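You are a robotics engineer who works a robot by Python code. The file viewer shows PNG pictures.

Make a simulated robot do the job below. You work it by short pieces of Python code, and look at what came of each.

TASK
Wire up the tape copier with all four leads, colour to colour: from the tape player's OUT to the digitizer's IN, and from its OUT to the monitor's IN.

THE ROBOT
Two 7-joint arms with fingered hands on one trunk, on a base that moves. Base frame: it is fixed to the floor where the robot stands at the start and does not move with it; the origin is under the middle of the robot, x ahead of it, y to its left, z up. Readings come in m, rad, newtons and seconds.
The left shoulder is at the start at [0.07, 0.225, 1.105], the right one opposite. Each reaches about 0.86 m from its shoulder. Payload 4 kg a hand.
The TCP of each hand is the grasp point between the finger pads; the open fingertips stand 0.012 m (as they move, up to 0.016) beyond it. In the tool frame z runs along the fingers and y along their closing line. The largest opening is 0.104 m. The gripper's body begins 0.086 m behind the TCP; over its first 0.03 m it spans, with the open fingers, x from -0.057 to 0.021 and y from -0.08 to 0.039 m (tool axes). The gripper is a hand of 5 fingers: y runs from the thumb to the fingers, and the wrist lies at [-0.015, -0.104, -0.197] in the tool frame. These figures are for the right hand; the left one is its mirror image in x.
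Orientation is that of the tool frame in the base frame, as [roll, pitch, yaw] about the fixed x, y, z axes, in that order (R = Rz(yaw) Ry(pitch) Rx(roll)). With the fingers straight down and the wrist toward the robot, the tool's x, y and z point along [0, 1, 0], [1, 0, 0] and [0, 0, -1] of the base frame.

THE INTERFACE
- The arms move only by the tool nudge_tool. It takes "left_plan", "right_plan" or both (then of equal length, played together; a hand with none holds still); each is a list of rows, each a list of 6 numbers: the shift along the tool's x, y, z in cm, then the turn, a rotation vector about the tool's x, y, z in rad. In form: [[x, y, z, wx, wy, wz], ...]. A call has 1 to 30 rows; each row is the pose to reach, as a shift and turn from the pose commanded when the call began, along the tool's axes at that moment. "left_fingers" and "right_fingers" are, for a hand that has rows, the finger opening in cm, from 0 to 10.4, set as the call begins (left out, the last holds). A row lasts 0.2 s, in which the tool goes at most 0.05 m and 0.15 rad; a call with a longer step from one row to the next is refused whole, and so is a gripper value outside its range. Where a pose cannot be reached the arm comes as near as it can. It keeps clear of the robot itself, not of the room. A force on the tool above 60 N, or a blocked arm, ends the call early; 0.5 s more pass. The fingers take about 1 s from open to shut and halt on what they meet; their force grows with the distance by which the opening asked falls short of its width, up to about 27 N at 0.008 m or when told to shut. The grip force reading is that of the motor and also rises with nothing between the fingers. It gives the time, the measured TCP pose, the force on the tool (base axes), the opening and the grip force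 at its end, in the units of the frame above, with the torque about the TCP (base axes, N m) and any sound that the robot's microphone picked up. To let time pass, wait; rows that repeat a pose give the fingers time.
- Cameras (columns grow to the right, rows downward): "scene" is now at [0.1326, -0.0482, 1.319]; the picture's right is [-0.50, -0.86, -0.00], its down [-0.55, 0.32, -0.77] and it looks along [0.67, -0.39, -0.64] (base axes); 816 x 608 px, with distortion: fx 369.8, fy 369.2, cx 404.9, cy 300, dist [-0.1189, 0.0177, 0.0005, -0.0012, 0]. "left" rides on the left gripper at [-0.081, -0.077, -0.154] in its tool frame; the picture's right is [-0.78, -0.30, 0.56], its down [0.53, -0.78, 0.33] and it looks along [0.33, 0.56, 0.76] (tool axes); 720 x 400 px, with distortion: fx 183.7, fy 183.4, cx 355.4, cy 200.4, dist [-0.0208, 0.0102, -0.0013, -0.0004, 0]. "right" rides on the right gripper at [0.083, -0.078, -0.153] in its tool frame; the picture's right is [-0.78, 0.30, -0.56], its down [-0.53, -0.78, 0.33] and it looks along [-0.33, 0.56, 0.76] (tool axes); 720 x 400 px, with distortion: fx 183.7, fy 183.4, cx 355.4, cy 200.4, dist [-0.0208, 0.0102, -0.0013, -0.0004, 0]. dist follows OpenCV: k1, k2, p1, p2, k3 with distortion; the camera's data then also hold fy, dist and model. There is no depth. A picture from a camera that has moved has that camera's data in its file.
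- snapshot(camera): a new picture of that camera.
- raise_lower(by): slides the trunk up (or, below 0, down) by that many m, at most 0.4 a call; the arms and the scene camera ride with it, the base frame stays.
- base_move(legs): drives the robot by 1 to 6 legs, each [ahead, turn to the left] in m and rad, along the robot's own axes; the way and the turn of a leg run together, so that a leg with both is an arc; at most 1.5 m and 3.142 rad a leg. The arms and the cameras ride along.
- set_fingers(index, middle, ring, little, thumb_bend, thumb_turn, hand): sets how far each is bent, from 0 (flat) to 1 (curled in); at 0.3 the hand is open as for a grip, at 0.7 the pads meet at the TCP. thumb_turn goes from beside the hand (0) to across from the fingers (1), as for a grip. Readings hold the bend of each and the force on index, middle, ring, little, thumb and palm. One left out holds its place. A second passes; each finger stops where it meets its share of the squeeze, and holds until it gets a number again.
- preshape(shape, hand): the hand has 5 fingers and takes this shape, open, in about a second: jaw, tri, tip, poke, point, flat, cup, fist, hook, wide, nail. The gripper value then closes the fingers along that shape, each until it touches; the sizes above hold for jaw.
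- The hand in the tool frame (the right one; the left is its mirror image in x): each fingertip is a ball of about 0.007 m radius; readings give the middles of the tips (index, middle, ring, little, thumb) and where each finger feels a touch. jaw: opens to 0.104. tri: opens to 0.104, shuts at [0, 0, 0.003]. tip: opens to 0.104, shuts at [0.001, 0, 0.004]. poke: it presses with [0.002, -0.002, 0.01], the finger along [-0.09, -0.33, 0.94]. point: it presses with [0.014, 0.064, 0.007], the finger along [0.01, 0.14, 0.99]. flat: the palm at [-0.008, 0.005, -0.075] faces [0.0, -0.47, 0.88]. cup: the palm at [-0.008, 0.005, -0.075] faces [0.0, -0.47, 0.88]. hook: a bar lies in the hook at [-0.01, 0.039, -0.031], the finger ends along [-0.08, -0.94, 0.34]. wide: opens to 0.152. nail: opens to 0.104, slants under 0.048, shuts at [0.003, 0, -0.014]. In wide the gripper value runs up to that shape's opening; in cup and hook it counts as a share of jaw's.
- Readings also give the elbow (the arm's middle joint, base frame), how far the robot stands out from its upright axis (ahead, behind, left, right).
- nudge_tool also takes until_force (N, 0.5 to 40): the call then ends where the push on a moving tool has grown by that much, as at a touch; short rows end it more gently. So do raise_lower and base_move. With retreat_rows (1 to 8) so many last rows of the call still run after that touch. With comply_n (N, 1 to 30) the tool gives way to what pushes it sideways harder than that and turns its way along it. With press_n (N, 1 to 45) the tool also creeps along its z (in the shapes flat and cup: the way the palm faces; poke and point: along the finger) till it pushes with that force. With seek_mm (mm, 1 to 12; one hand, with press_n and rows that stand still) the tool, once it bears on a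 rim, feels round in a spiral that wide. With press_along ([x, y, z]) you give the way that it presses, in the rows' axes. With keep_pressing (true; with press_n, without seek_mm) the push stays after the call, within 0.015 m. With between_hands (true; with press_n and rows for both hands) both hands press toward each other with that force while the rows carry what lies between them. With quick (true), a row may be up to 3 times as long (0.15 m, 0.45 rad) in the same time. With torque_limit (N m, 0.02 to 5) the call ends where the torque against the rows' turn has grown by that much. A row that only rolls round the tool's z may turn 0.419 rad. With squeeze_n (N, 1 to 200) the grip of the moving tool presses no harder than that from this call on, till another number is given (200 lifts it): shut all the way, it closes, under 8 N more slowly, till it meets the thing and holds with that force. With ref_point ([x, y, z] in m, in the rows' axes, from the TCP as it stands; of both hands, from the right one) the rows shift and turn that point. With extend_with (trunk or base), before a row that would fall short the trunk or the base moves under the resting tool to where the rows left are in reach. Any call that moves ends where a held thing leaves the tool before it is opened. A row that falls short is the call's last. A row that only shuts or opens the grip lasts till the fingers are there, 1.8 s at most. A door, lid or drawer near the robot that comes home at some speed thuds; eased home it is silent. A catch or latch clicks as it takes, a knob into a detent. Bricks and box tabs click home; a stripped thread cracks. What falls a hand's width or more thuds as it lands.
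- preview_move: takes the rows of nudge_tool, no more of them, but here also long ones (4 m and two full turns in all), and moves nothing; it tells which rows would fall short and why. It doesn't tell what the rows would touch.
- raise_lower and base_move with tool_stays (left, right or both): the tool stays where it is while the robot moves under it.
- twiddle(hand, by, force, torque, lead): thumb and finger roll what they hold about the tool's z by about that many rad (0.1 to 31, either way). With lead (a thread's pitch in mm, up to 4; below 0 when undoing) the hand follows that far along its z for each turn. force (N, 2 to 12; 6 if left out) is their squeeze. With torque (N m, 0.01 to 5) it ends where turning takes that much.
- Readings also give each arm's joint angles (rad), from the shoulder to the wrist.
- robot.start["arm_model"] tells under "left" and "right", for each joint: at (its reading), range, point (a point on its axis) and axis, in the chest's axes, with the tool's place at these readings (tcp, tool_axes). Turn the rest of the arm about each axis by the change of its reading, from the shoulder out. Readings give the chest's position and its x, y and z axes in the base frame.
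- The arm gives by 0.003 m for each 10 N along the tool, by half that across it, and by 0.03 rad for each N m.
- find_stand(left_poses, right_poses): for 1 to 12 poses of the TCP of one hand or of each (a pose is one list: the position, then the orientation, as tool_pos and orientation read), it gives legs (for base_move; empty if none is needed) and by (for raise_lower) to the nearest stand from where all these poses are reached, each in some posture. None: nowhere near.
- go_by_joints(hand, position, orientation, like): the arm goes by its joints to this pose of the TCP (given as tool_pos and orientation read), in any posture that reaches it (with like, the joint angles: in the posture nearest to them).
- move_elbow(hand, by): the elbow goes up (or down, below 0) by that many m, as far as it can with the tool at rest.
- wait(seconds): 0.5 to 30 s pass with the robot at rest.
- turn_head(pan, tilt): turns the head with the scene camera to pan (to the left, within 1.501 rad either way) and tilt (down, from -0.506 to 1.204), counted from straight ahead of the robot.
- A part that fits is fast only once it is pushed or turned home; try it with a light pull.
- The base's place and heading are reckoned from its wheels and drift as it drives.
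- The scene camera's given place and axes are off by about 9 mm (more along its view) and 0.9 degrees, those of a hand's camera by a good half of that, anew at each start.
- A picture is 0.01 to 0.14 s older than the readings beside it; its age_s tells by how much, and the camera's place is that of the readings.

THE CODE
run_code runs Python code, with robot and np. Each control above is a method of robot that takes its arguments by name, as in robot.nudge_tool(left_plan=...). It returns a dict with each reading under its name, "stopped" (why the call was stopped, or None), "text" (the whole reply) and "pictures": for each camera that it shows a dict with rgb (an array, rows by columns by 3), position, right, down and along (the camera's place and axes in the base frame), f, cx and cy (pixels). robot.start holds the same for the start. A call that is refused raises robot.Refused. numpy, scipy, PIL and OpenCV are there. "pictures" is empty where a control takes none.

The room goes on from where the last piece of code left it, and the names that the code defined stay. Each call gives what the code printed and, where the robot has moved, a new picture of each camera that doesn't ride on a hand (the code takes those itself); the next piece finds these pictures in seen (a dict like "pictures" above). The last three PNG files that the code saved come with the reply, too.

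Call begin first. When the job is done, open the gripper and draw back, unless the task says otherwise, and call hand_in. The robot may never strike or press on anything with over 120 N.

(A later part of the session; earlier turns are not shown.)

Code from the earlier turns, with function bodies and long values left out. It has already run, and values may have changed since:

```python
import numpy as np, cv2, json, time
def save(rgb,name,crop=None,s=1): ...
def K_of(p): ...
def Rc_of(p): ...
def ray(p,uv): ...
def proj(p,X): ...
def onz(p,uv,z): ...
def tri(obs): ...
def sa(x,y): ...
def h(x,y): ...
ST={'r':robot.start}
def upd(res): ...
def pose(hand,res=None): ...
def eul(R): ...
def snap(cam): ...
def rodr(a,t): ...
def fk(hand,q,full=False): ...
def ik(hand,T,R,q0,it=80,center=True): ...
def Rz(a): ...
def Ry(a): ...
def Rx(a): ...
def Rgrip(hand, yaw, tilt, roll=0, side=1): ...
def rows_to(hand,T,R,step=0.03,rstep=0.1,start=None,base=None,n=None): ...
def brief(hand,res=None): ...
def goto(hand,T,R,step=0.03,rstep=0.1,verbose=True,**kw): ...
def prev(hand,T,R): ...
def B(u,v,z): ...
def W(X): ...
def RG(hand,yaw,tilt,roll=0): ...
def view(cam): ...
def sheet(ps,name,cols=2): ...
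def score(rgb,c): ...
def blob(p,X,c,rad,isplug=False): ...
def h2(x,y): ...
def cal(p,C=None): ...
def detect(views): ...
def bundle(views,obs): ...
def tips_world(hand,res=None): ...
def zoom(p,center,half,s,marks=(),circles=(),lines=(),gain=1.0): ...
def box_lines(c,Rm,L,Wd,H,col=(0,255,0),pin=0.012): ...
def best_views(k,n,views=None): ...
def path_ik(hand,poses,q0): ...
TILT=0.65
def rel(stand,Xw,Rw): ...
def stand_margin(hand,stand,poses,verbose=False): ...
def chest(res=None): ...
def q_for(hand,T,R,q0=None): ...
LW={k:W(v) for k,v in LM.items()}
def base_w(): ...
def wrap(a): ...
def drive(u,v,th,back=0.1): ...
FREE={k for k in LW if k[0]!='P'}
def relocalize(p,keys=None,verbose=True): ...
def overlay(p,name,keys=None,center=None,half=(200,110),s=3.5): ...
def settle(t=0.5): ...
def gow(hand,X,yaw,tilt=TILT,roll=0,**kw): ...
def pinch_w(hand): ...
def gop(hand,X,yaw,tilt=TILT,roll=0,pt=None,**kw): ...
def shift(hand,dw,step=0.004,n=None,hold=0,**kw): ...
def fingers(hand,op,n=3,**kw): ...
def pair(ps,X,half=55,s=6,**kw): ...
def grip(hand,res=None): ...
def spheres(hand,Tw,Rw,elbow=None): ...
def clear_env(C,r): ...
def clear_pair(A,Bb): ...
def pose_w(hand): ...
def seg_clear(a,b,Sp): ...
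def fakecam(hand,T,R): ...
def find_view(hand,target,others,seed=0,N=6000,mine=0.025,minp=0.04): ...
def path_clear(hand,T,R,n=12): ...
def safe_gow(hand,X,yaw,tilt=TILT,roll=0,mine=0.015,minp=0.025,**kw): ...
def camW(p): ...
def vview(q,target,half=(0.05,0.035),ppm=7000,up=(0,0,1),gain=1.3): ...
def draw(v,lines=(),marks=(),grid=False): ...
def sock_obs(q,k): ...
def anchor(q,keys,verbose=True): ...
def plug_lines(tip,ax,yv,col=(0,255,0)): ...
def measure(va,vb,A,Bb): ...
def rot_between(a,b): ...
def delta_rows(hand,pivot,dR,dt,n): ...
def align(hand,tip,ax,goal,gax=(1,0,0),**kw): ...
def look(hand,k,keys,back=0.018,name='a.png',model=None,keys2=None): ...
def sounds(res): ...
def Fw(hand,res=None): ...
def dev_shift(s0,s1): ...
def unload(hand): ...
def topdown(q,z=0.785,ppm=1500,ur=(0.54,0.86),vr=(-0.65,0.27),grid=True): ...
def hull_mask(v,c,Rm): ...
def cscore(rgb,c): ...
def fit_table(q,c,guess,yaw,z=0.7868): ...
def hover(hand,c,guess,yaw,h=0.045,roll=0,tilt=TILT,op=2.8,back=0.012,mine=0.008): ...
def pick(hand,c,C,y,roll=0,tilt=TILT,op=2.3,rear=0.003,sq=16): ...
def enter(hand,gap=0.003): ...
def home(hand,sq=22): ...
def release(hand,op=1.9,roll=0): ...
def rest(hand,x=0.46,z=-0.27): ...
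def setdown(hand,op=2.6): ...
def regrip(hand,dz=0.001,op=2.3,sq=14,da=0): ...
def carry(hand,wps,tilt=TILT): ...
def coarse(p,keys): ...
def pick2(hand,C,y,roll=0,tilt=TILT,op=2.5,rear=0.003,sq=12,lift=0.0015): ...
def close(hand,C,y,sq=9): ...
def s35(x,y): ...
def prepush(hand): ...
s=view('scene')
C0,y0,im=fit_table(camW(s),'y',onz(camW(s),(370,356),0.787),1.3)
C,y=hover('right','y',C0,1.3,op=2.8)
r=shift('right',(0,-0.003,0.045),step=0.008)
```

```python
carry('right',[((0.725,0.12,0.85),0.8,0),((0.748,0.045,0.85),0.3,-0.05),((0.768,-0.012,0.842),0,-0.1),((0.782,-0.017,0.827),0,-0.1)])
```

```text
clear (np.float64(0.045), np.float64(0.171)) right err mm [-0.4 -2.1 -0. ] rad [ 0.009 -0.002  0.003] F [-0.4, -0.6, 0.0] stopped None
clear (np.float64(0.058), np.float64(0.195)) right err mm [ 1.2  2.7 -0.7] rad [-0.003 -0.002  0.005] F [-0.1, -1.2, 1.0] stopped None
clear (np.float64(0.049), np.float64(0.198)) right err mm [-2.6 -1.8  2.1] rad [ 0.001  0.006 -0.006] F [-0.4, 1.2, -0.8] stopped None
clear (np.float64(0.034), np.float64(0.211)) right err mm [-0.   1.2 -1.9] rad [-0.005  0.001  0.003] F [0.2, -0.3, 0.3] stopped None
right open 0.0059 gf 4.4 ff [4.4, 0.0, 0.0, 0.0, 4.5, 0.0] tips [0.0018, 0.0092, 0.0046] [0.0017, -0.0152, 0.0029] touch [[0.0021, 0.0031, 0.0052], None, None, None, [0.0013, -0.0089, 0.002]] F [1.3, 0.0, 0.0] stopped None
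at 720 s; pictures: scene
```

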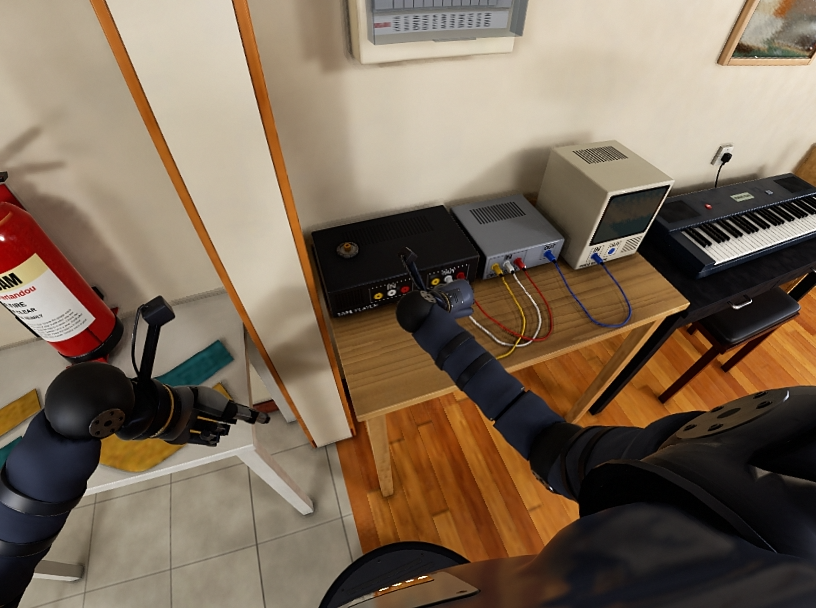

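```python
safe_gow('left',(0.585,0.235,0.875),-0.78,0.3,-1.42,step=0.02,rstep=0.08); settle()
va,vb=look('right','tOy',['tOy'],back=0.033)
```

```text
clear (np.float64(0.052), np.float64(0.099))
left err mm [ 0.6  1.5 -1.8] rad [-0.003  0.002  0.004] F [-0.1, -1.2, 0.0] stopped None
[('tOy', [-2.3, -4.7], 0.93)]
 rot [-0.0012 -0.0089  0.0043]
no anchor
at 723 s; pictures: scene, a.png
```

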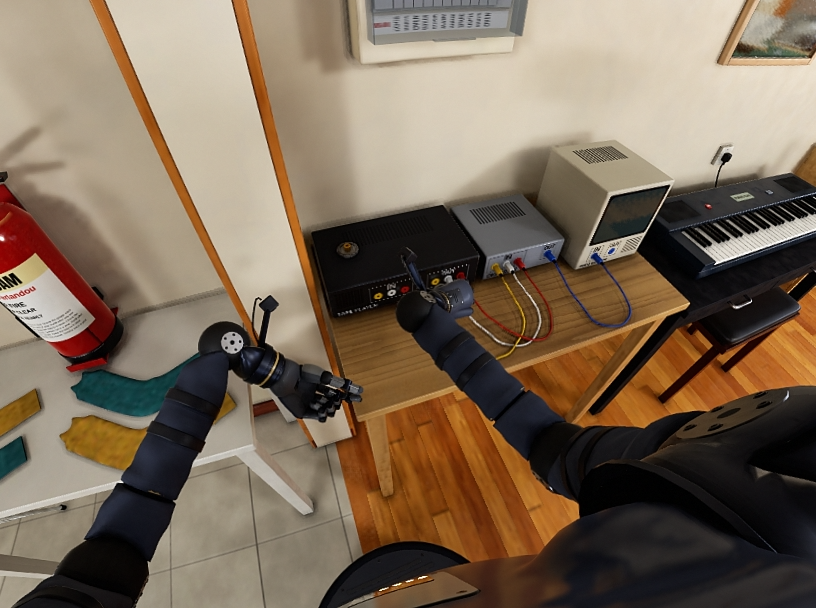

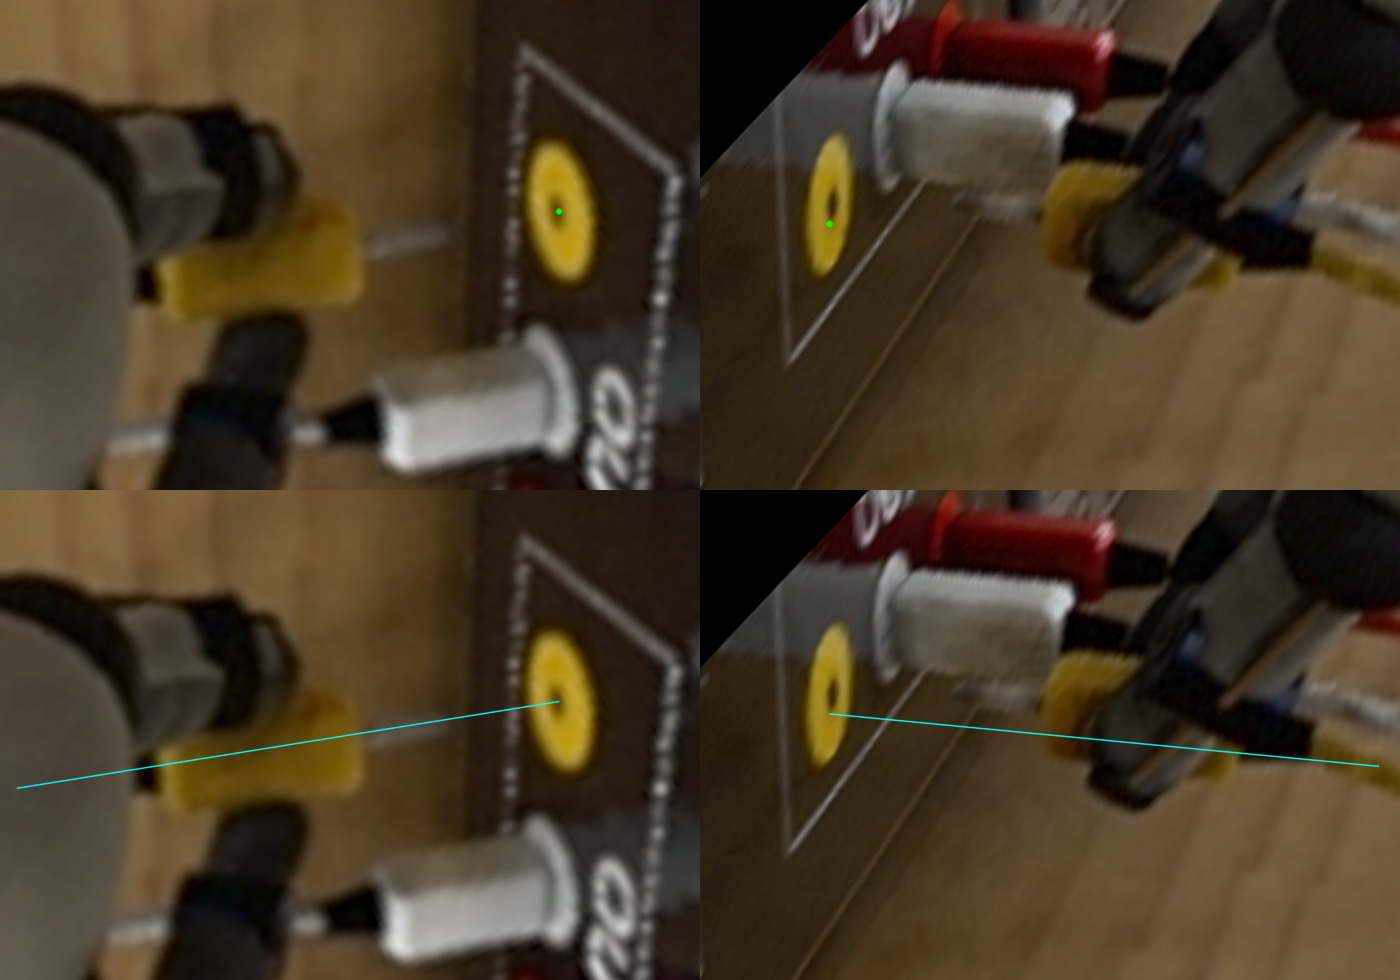

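```python
off=np.array([-1,18])
A=[(447,236),(352,252),(95,295)]
Bb=[np.array(p)+off for p in [(255,203),(345,211),(612,251)]]
tip,ax=measure(va,vb,A,Bb)
print(tip-LW['tOy'])
```

```text
[ 0.8129 -0.0165  0.8258] [array([-0.,  0.]), array([-0., -0.])]
[ 0.7991 -0.0168  0.8257] [array([ 4.1, -0.5]), array([3.9, 1.2])]
[ 0.7619 -0.0187  0.8227] [array([-3. ,  0.6]), array([-2.9, -0.4])]
len 0.05111287039526303
yaw 0.042 pitch 0.061
[-0.0189  0.0001  0.0023]
at 723 s; pictures: none, as the robot has not moved
```

```python
ax=np.array([1,0.025,0.05]);ax/=np.linalg.norm(ax)
align('right',tip,ax,LW['tOy']-[0.005,0,0],until_force=4); grip('right')
va,vb=look('right','tOy',['tOy'],back=0.025)
```

```text
right open 0.0056 gf 4.1 ff [4.4, 0.0, 0.0, 0.0, 4.5, 0.1] tips [0.0018, 0.0092, 0.0046] [-0.0002, -0.0149, 0.0034] touch [[0.0013, 0.0043, 0.0055], None, None, None, [0.0002, -0.0089, 0.0036]] F [0.1, 0.2, 0.2] stopped None
no anchor
no anchor
at 725 s; pictures: scene, a.png
```

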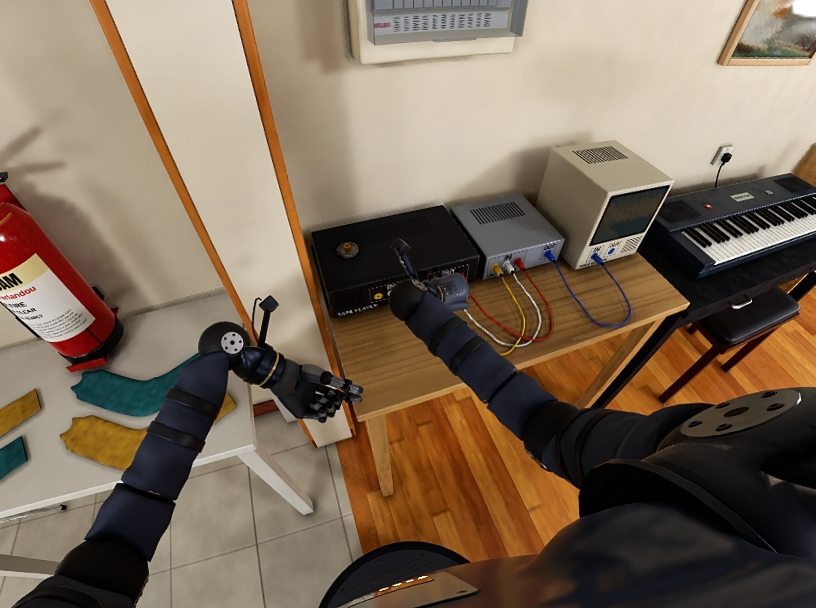

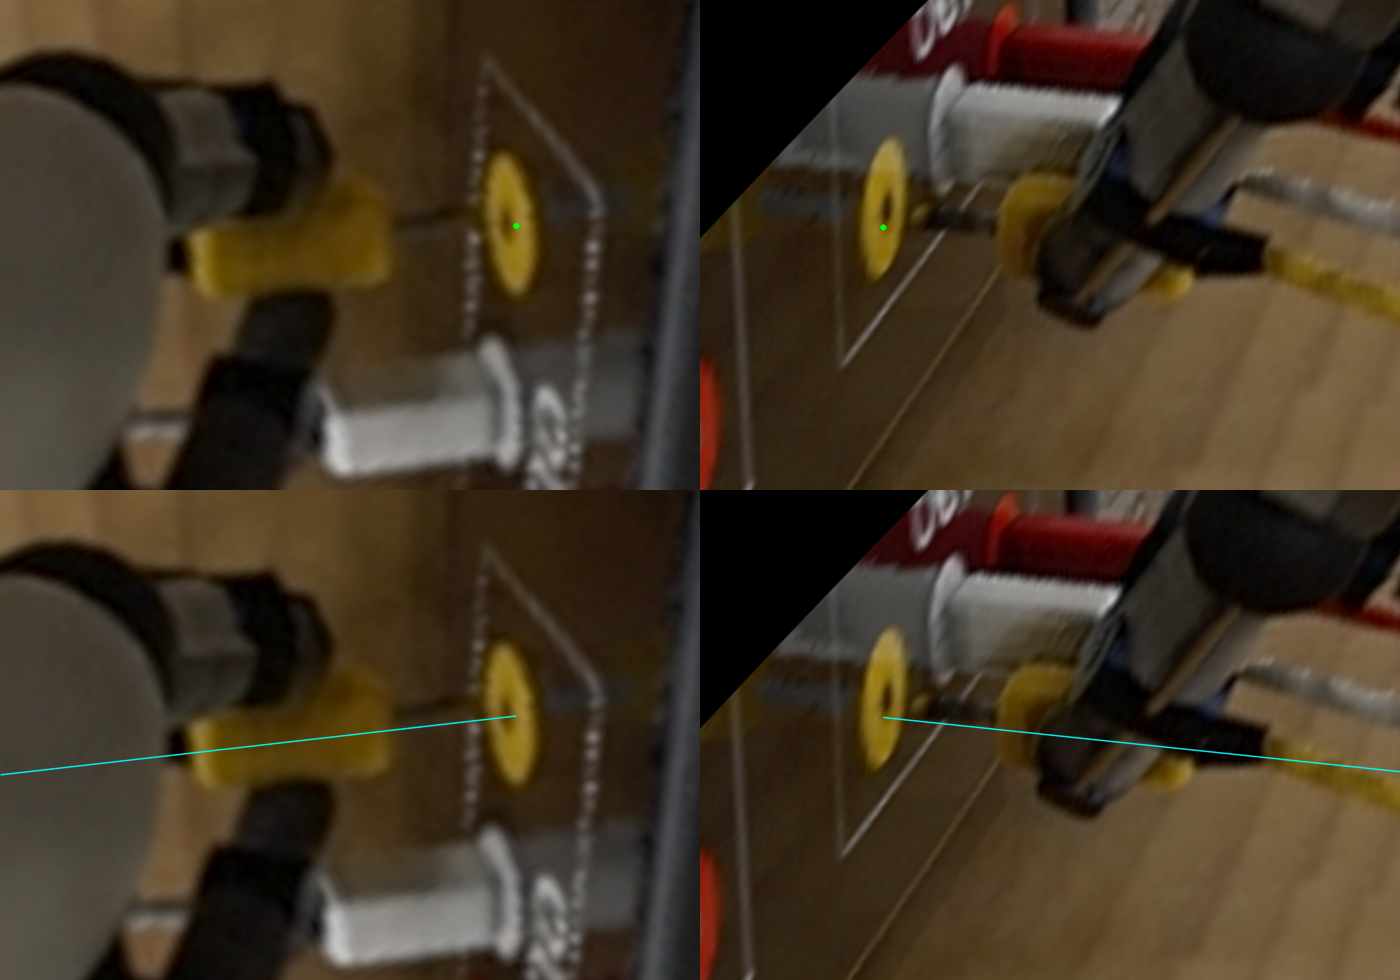

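```python
offA=np.array([5,2]); offB=np.array([-1,17])
A=[np.array(p)+offA for p in [(478,216),(380,231),(125,266)]]
Bb=[np.array(p)+offB for p in [(213,213),(303,223),(568,255)]]
tip,ax=measure(va,vb,A,Bb)
print(tip-LW['tOy'])
```

```text
[ 0.8264 -0.0142  0.8246] [array([ 0.9, -0.2]), array([0.9, 0.2])]
[ 0.8126 -0.015   0.8242] [array([ 5.1, -1.2]), array([5.2, 0.7])]
[ 0.7755 -0.017   0.8226] [array([-1.1,  0.3]), array([-1.1,  0. ])]
len 0.05103148343575548
yaw 0.056 pitch 0.040
[-0.0054  0.0025  0.0011]
at 725 s; pictures: none, as the robot has not moved
```

```python
ax=np.array([1,0.04,0.025]);ax/=np.linalg.norm(ax)
align('right',tip-[0,0.0003,0.0003],ax,LW['tOy']-[0.003,0,0],until_force=4); grip('right')
va,vb=look('right','tOy',['tOy'],back=0.025)
```

```text
right open 0.0056 gf 4.1 ff [4.4, 0.0, 0.0, 0.0, 4.5, 0.1] tips [0.0018, 0.0092, 0.0046] [-0.0002, -0.0149, 0.0034] touch [[0.0011, 0.0043, 0.0053], None, None, None, [0.0006, -0.0089, 0.0028]] F [-0.1, -0.1, -0.4] stopped None
no anchor
no anchor
at 727 s; pictures: scene, a.png
```

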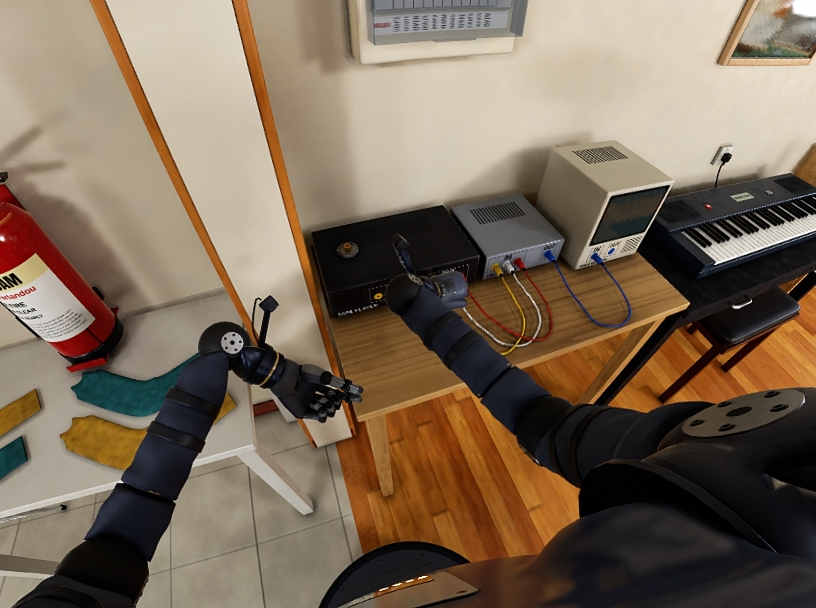

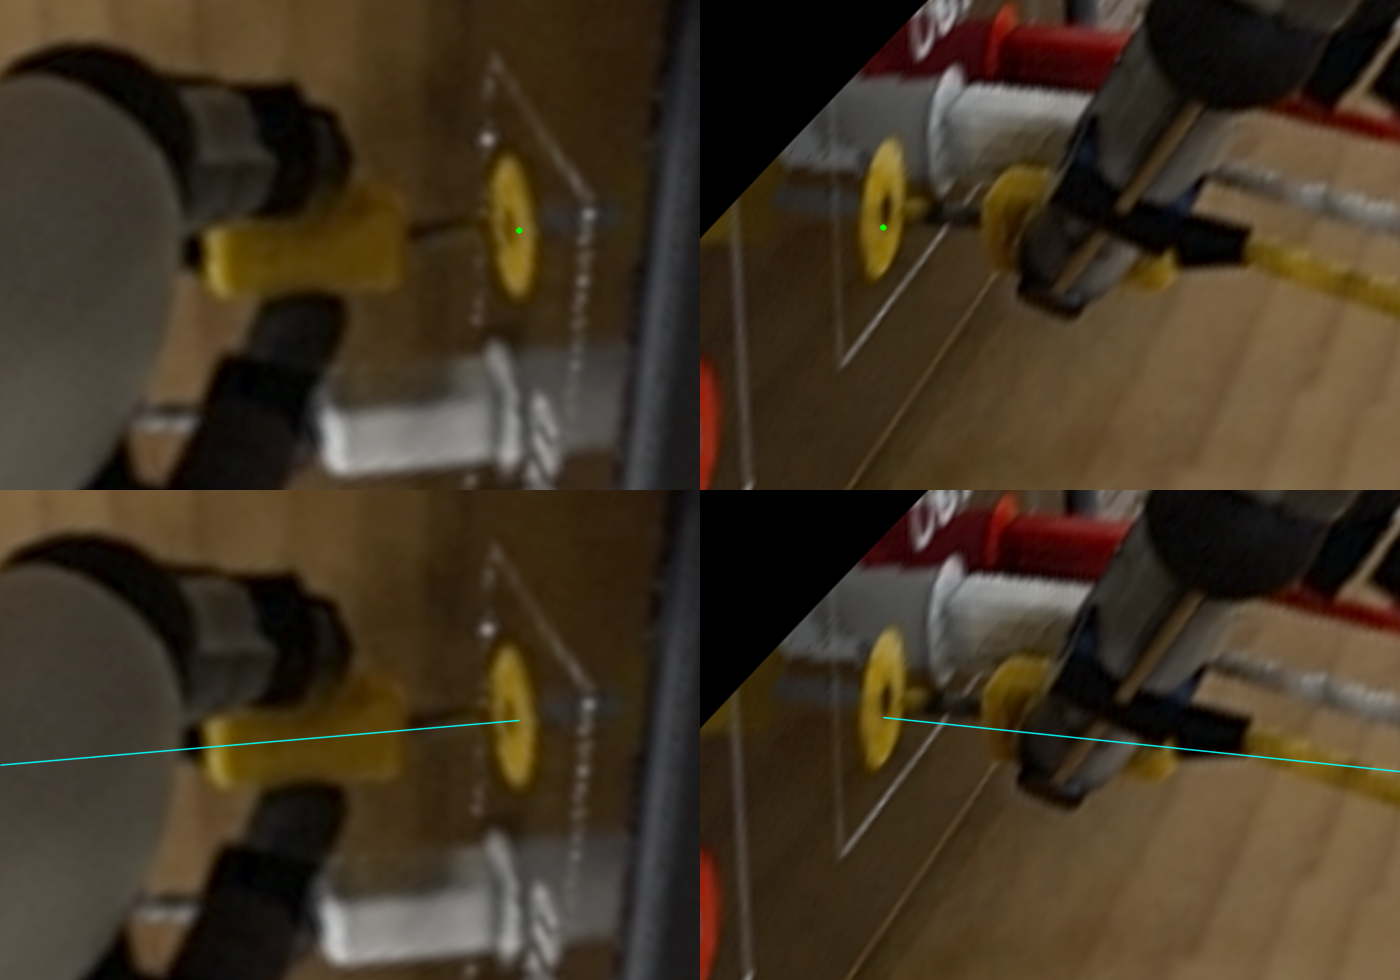

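```python
enter('right',gap=0.003); grip('right')
va,vb=look('right','tOy',['tOy'],back=0.025)
```

```text
entered mm 6.2 [ 9.2 -1.7 -0.4] [-0.1  0.5 -0. ] True []
right open 0.006 gf 3.9 ff [3.5, 0.0, 0.1, 0.1, 4.0, 0.0] tips [0.0017, 0.0084, 0.0054] [0.0007, -0.015, 0.0032] touch [[0.0013, 0.0045, 0.0041], None, None, None, [0.0014, -0.0085, 0.0033]] F [-0.6, 0.3, 0.7] stopped None
no anchor
no anchor
at 730 s; pictures: scene, a.png
```

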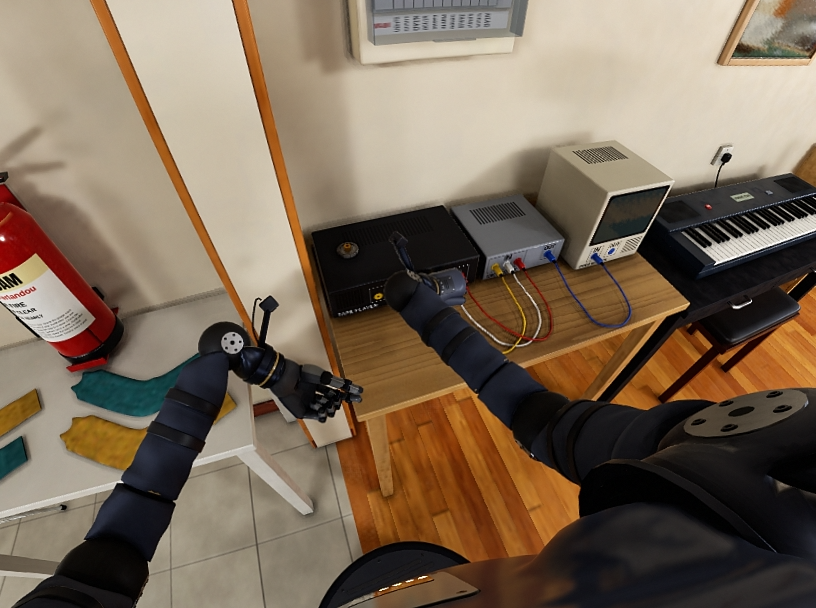

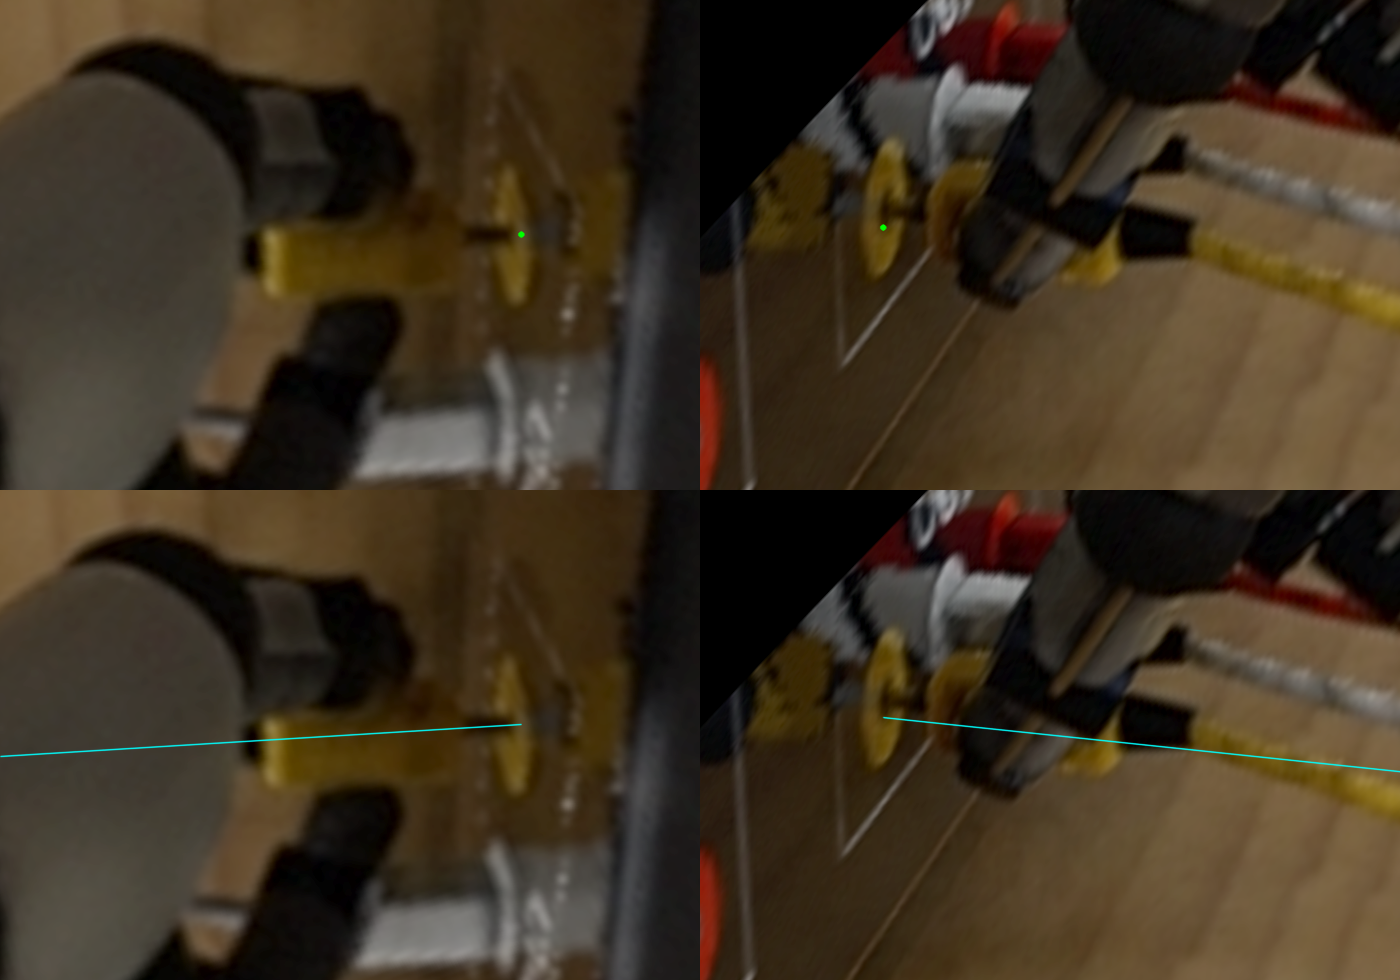

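```python
ok=prepush('right'); print(ok)
if ok: print('snapped',home('right',sq=20))
va,vb=look('right','tOy',['tOy'],back=0.025)
```

```text
[] [10.4 -1.4 -1. ] [-2.3  0.1 -0.3]
right open 0.0069 gf 12.0 ff [11.0, 0.0, 0.0, 0.1, 11.1, 0.1] tips [0.0012, 0.0079, 0.0038] [0.0006, -0.0143, 0.0035] touch [[0.0005, 0.004, 0.0035], None, None, None, [-0.0002, -0.0078, 0.0033]] F [-1.8, 0.4, -0.6] stopped None
[] [11.8 -1.6 -0.6] [-4.9  0.5  0.5]
right open 0.0068 gf 12.0 ff [12.1, 0.1, 0.1, 0.0, 12.3, 0.0] tips [0.0012, 0.0079, 0.0038] [0.0006, -0.0143, 0.0035] touch [[0.0006, 0.0044, 0.0042], None, None, None, [0.0001, -0.0093, 0.0031]] F [-5.6, 1.6, 0.7] stopped None
True
right open 0.0057 gf 20.0 ff [20.0, 0.1, 0.1, 0.0, 20.3, 0.1] tips [0.0012, 0.0079, 0.0038] [0.0004, -0.0133, 0.0018] touch [[0.0013, 0.0046, 0.0039], None, None, None, [-0.0004, -0.0102, 0.0027]] F [-4.9, 1.9, 0.0] stopped None
[] depth 12.2 [-9.   0.2  0.7] None
['heard: snap'] depth 14.1 [-10.1  -0.2   0.1] None
right open 0.0055 gf 20.0 ff [19.8, 0.0, 0.0, 0.0, 19.9, 0.0] tips [0.0012, 0.0079, 0.0038] [-0.0008, -0.0125, 0.0027] touch [[0.0009, 0.0045, 0.0035], None, None, None, [-0.0005, -0.0084, 0.0034]] F [-7.4, 2.0, 0.1] stopped None
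snapped True
no anchor
no anchor
at 736 s; pictures: scene, a.png
```

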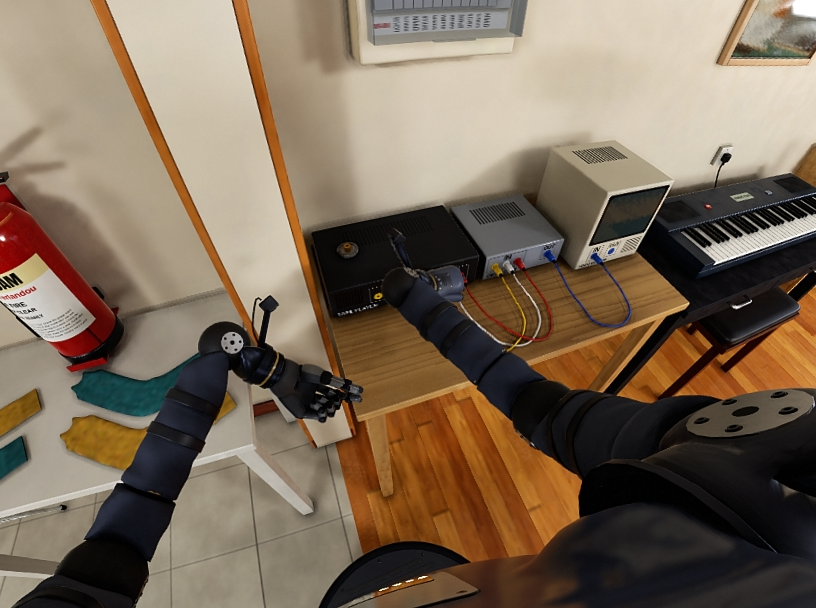

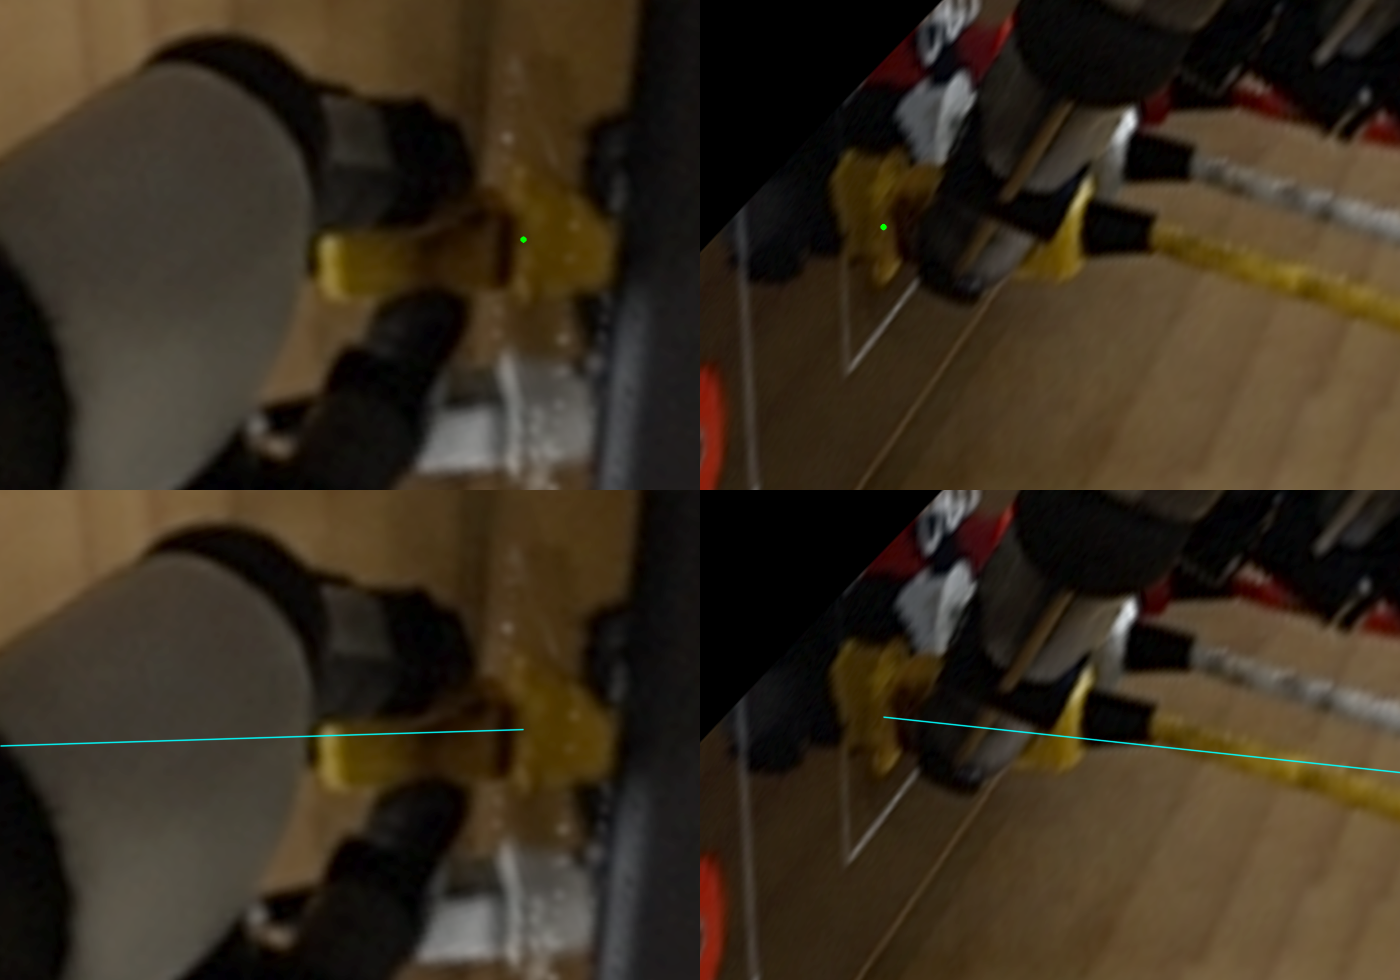

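```python
res=shift('right',(0.002,0,0),step=0.001,hold=2,until_force=6); print(sounds(res),Fw('right'),((pinch_w('right')-ST['p0'])*1000).round(1))
release('right',op=1.8,roll=-0.1)
va,vb=look('right','tOy',['tOy'],back=0.025)
```

```text
[] [-9.9  0.6 -0.2] [18.4 -2.6 -1.5]
unload [-10.8   0.8  -0.2]
unload [-3.6 -0.5 -0.8]
unload [-1.7 -0.1 -1.9]
unload [ 0.3 -0.4 -0.9]
right open 0.0187 gf 0.0 ff [0.5, 0.1, 0.0, 0.0, 0.1, 0.0] tips [-0.0003, 0.0159, 0.0041] [0.0012, -0.0169, 0.0032] touch [[-0.0005, 0.0246, 0.0016], None, None, None, None] F [-0.4, 0.6, -0.6] stopped None
None []
None []
no anchor
no anchor
at 748 s; pictures: scene, a.png
```

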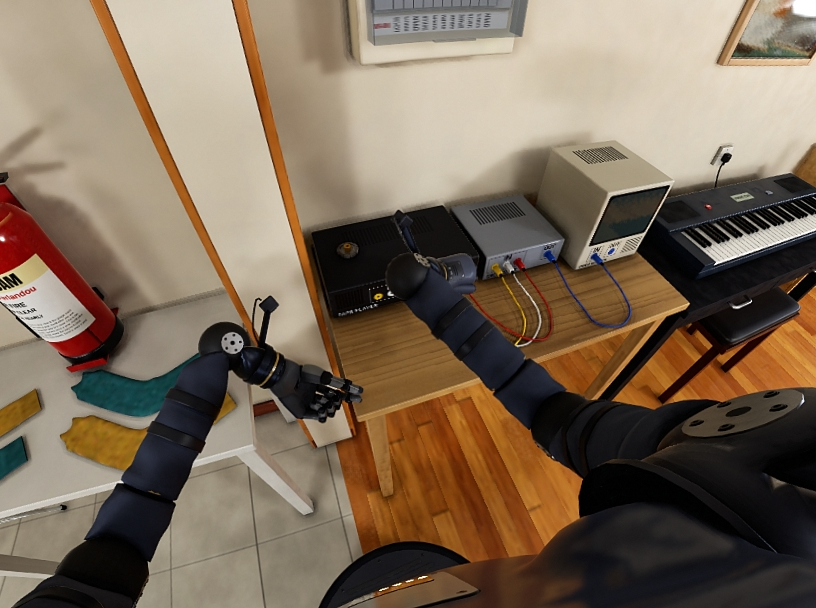

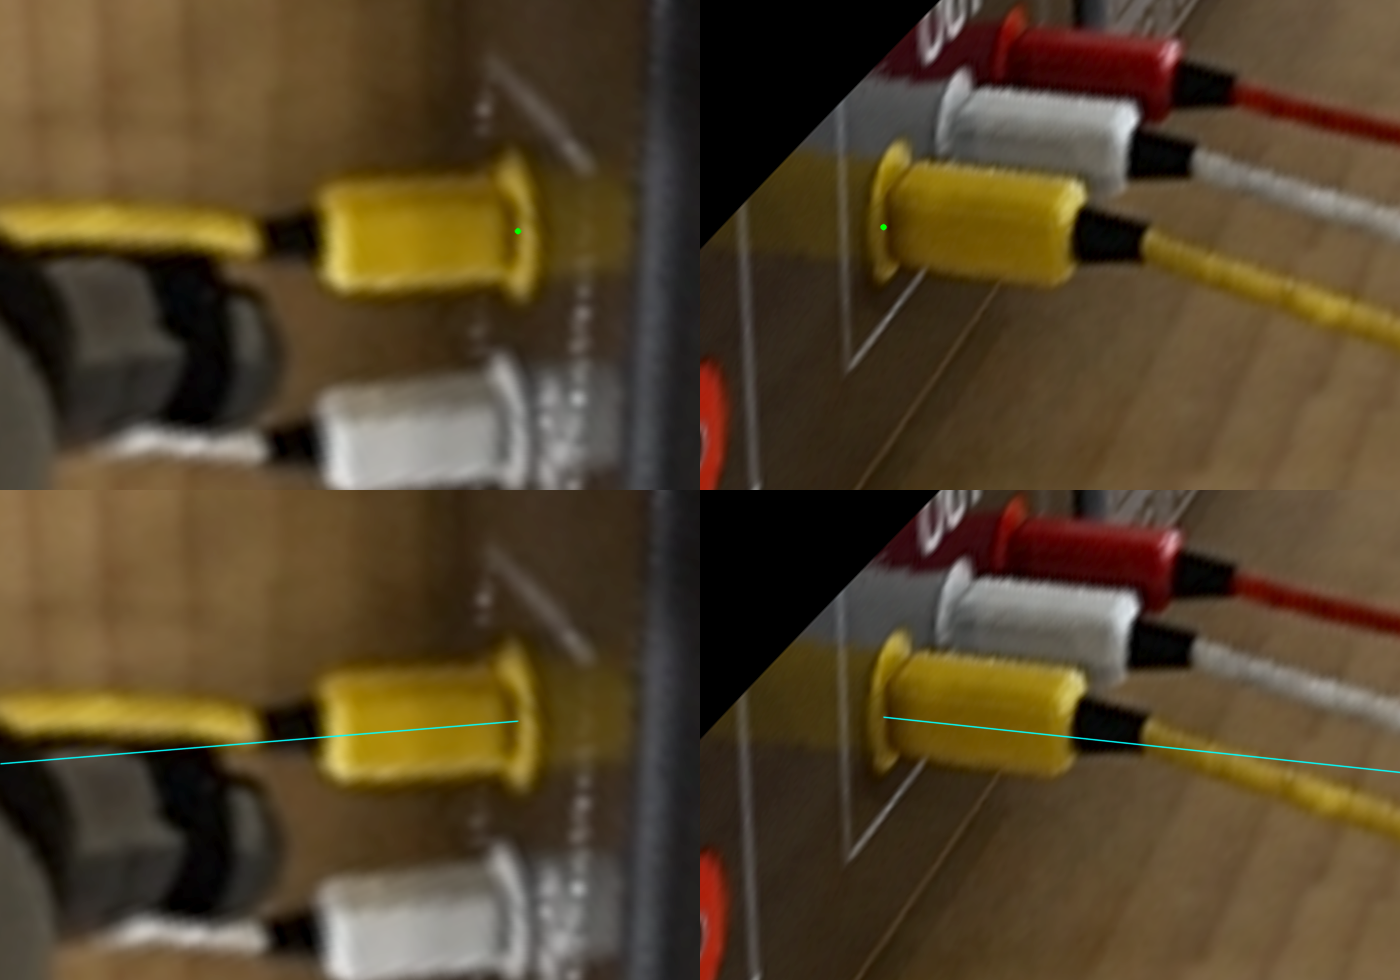

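```python
safe_gow('left',(0.55,0.38,0.96),-0.9,0.5,-0.7)
print(pinch_w('right'))
safe_gow('right',(0.72,-0.04,0.92),0,TILT,0,step=0.015)
safe_gow('right',(0.72,-0.25,0.92),0,TILT,0,step=0.02); settle()
p=view('right'); q=camW(p)
save(cv2.resize(p['rgb'],None,fx=2,fy=2,interpolation=cv2.INTER_CUBIC),'r1.png')
v1=vview(q,LW['dIw']-[0.02,0,0],half=0.07,ppm=5000,up=(1,0,0)); v2=vview(q,LW['dOb']-[0.02,0,0],half=0.07,ppm=5000,up=(1,0,0))
save(np.hstack([draw(v1),draw(v2)]),'r2.png')
```

```text
clear (np.float64(0.054), np.float64(0.132))
left err mm [ 1.3 -1.   1.6] rad [ 0.003 -0.001 -0.004] F [-0.3, -0.2, 0.6] stopped None
[ 0.7762 -0.0151  0.8971]
clear (np.float64(0.047), np.float64(0.231))
right err mm [0.7 0.5 0.3] rad [ 0.003 -0.004  0.001] F [1.0, -0.6, -1.0] stopped None
clear (np.float64(0.106), np.float64(0.259))
right err mm [-4.   3.   2.1] rad [-0.006  0.003 -0.002] F [0.0, 0.4, 0.9] stopped None
Traceback (most recent call last):
  File "code109", line 7, in <module>
    v1=vview(q,LW['dIw']-[0.02,0,0],half=0.07,ppm=5000,up=(1,0,0)); v2=vview(q,LW['dOb']-[0.02,0,0],half=0.07,ppm=5000,up=(1,0,0))
  File "code25", line 6, in vview
    r=np.cross(a,up); r/=np.linalg.norm(r); dn=np.cross(a,r); f=ppm*d; w=int(2*half[0]*ppm); h_=int(2*half[1]*ppm)
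                                                                               ~~~~^^^
TypeError: 'float' object is not subscriptable
at 754 s; pictures: scene, r1.png
```

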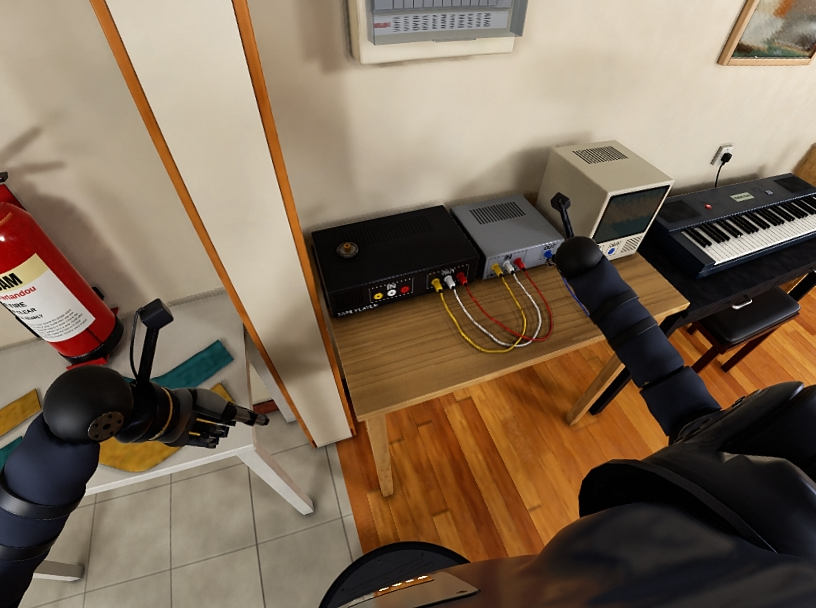

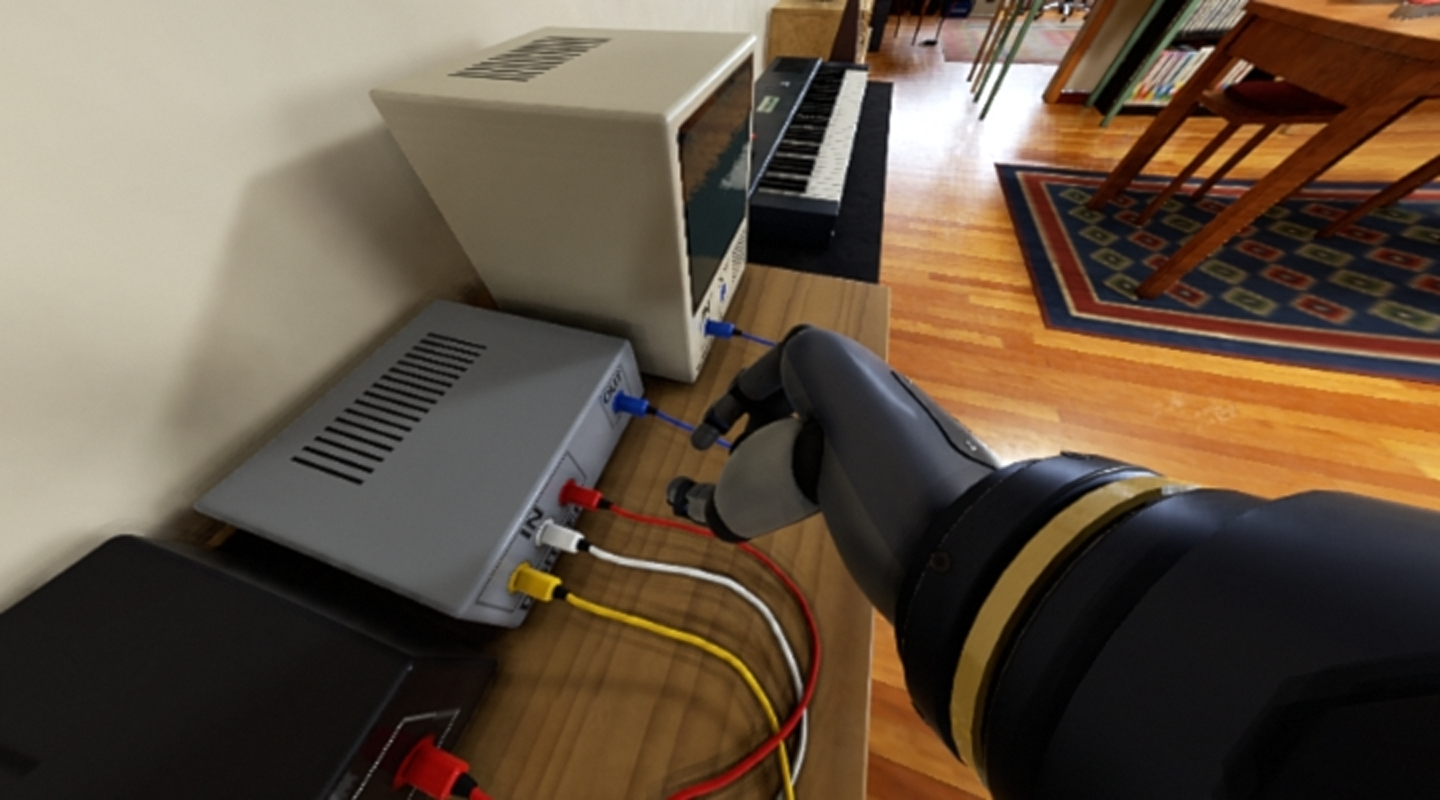

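```python
vs=[vview(q,LW[k]-[0.015,0,0],half=h,ppm=pp) for k,h,pp in (('dIw',(0.05,0.05),4600),('dOb',(0.035,0.035),6572),('mIb',(0.035,0.035),6572))]
ims=[draw(v) for v in vs]; H=min(i.shape[0] for i in ims)
save(np.hstack([i[:H] for i in ims]),'r2.png')
rest('right')
fingers('right',9,n=4)
print(W(np.array(ST['r']['left_tool_pos'])),W(np.array(ST['r']['right_tool_pos'])))
```

```text
clear (np.float64(0.105), np.float64(0.285))
right err mm [ 4.8 -3.4 -1.5] rad [ 0.005 -0.003 -0.001] F [0.0, -0.7, -0.3] stopped None
right pos [0.7256, -0.1364, 0.9877] F [0.0, -0.7, -0.3] open 0.0186 ff [0.0, 0.1, 0.1, 0.0, 0.1, 0.0] q [-0.147, 0.916, -0.086, 2.409, 0.435, -1.154, 1.538] elb [0.2901, -0.2854, 1.0535] stopped None
[0.5484 0.3804 0.9579] [0.6283 0.0528 0.9876]
at 759 s; pictures: scene, r2.png
```

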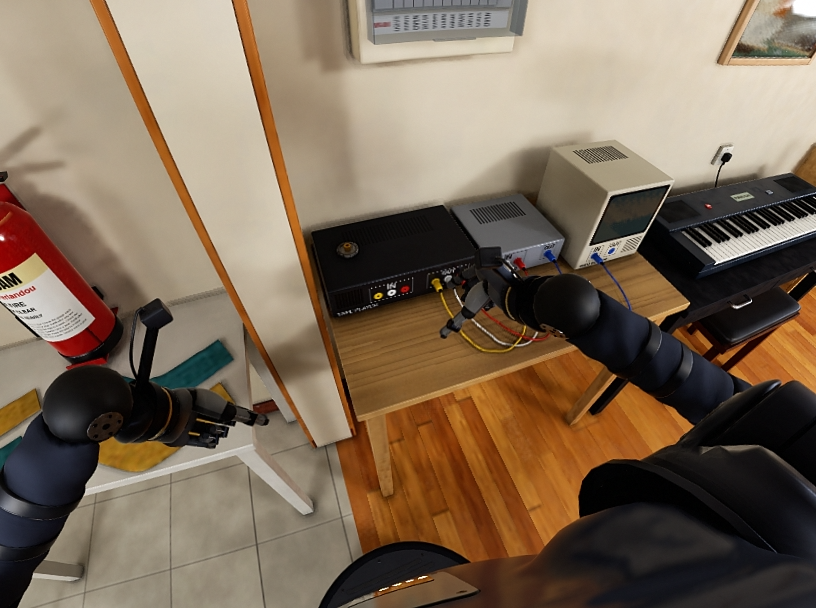

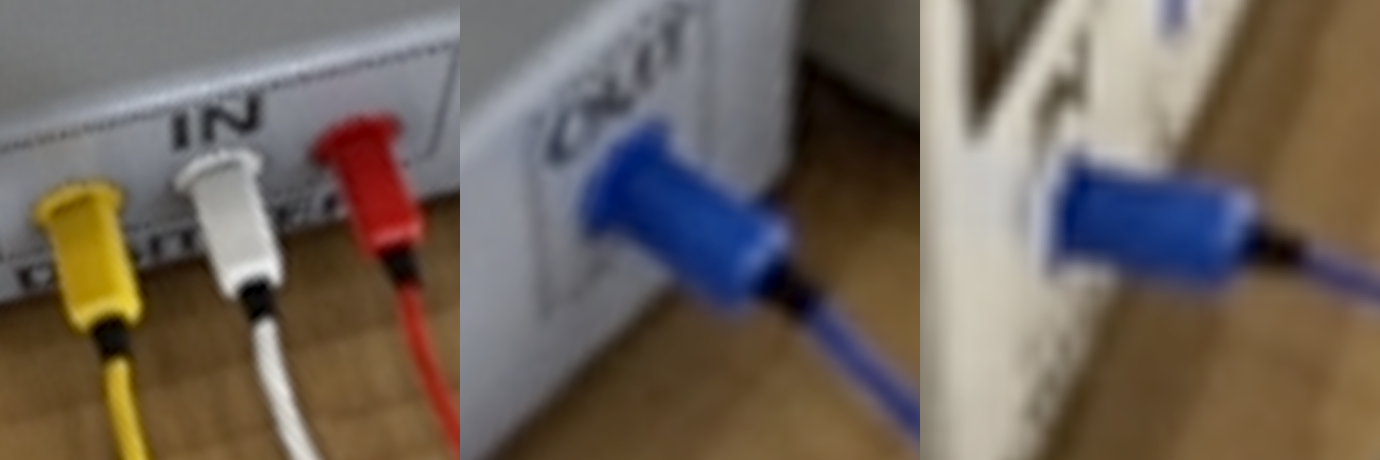

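```python
r=shift('right',(-0.08,-0.08,0.0),step=0.015,until_force=8); print(r['stopped'])
r=shift('left',(-0.03,0.03,0.02),step=0.015,until_force=8); print(r['stopped'])
fingers('left',9,n=4)
r=robot.wait(seconds=3); print(sounds(r), r['left_contact_force'], r['right_contact_force'], r['left_opening'], r['right_opening'])
p=view('scene')
crop=p['rgb'][130:400,300:700]
save(cv2.resize(crop,None,fx=3.5,fy=3.5,interpolation=cv2.INTER_CUBIC),'final.png')
s=robot.start['pictures']['scene']['rgb']; save(s,'start.png')
```

```text
None
None
[] [-1.0, -0.6, -0.4] [0.2, 0.4, 1.0] 0.0939 0.0899
at 771 s; pictures: scene, final.png, start.png
```

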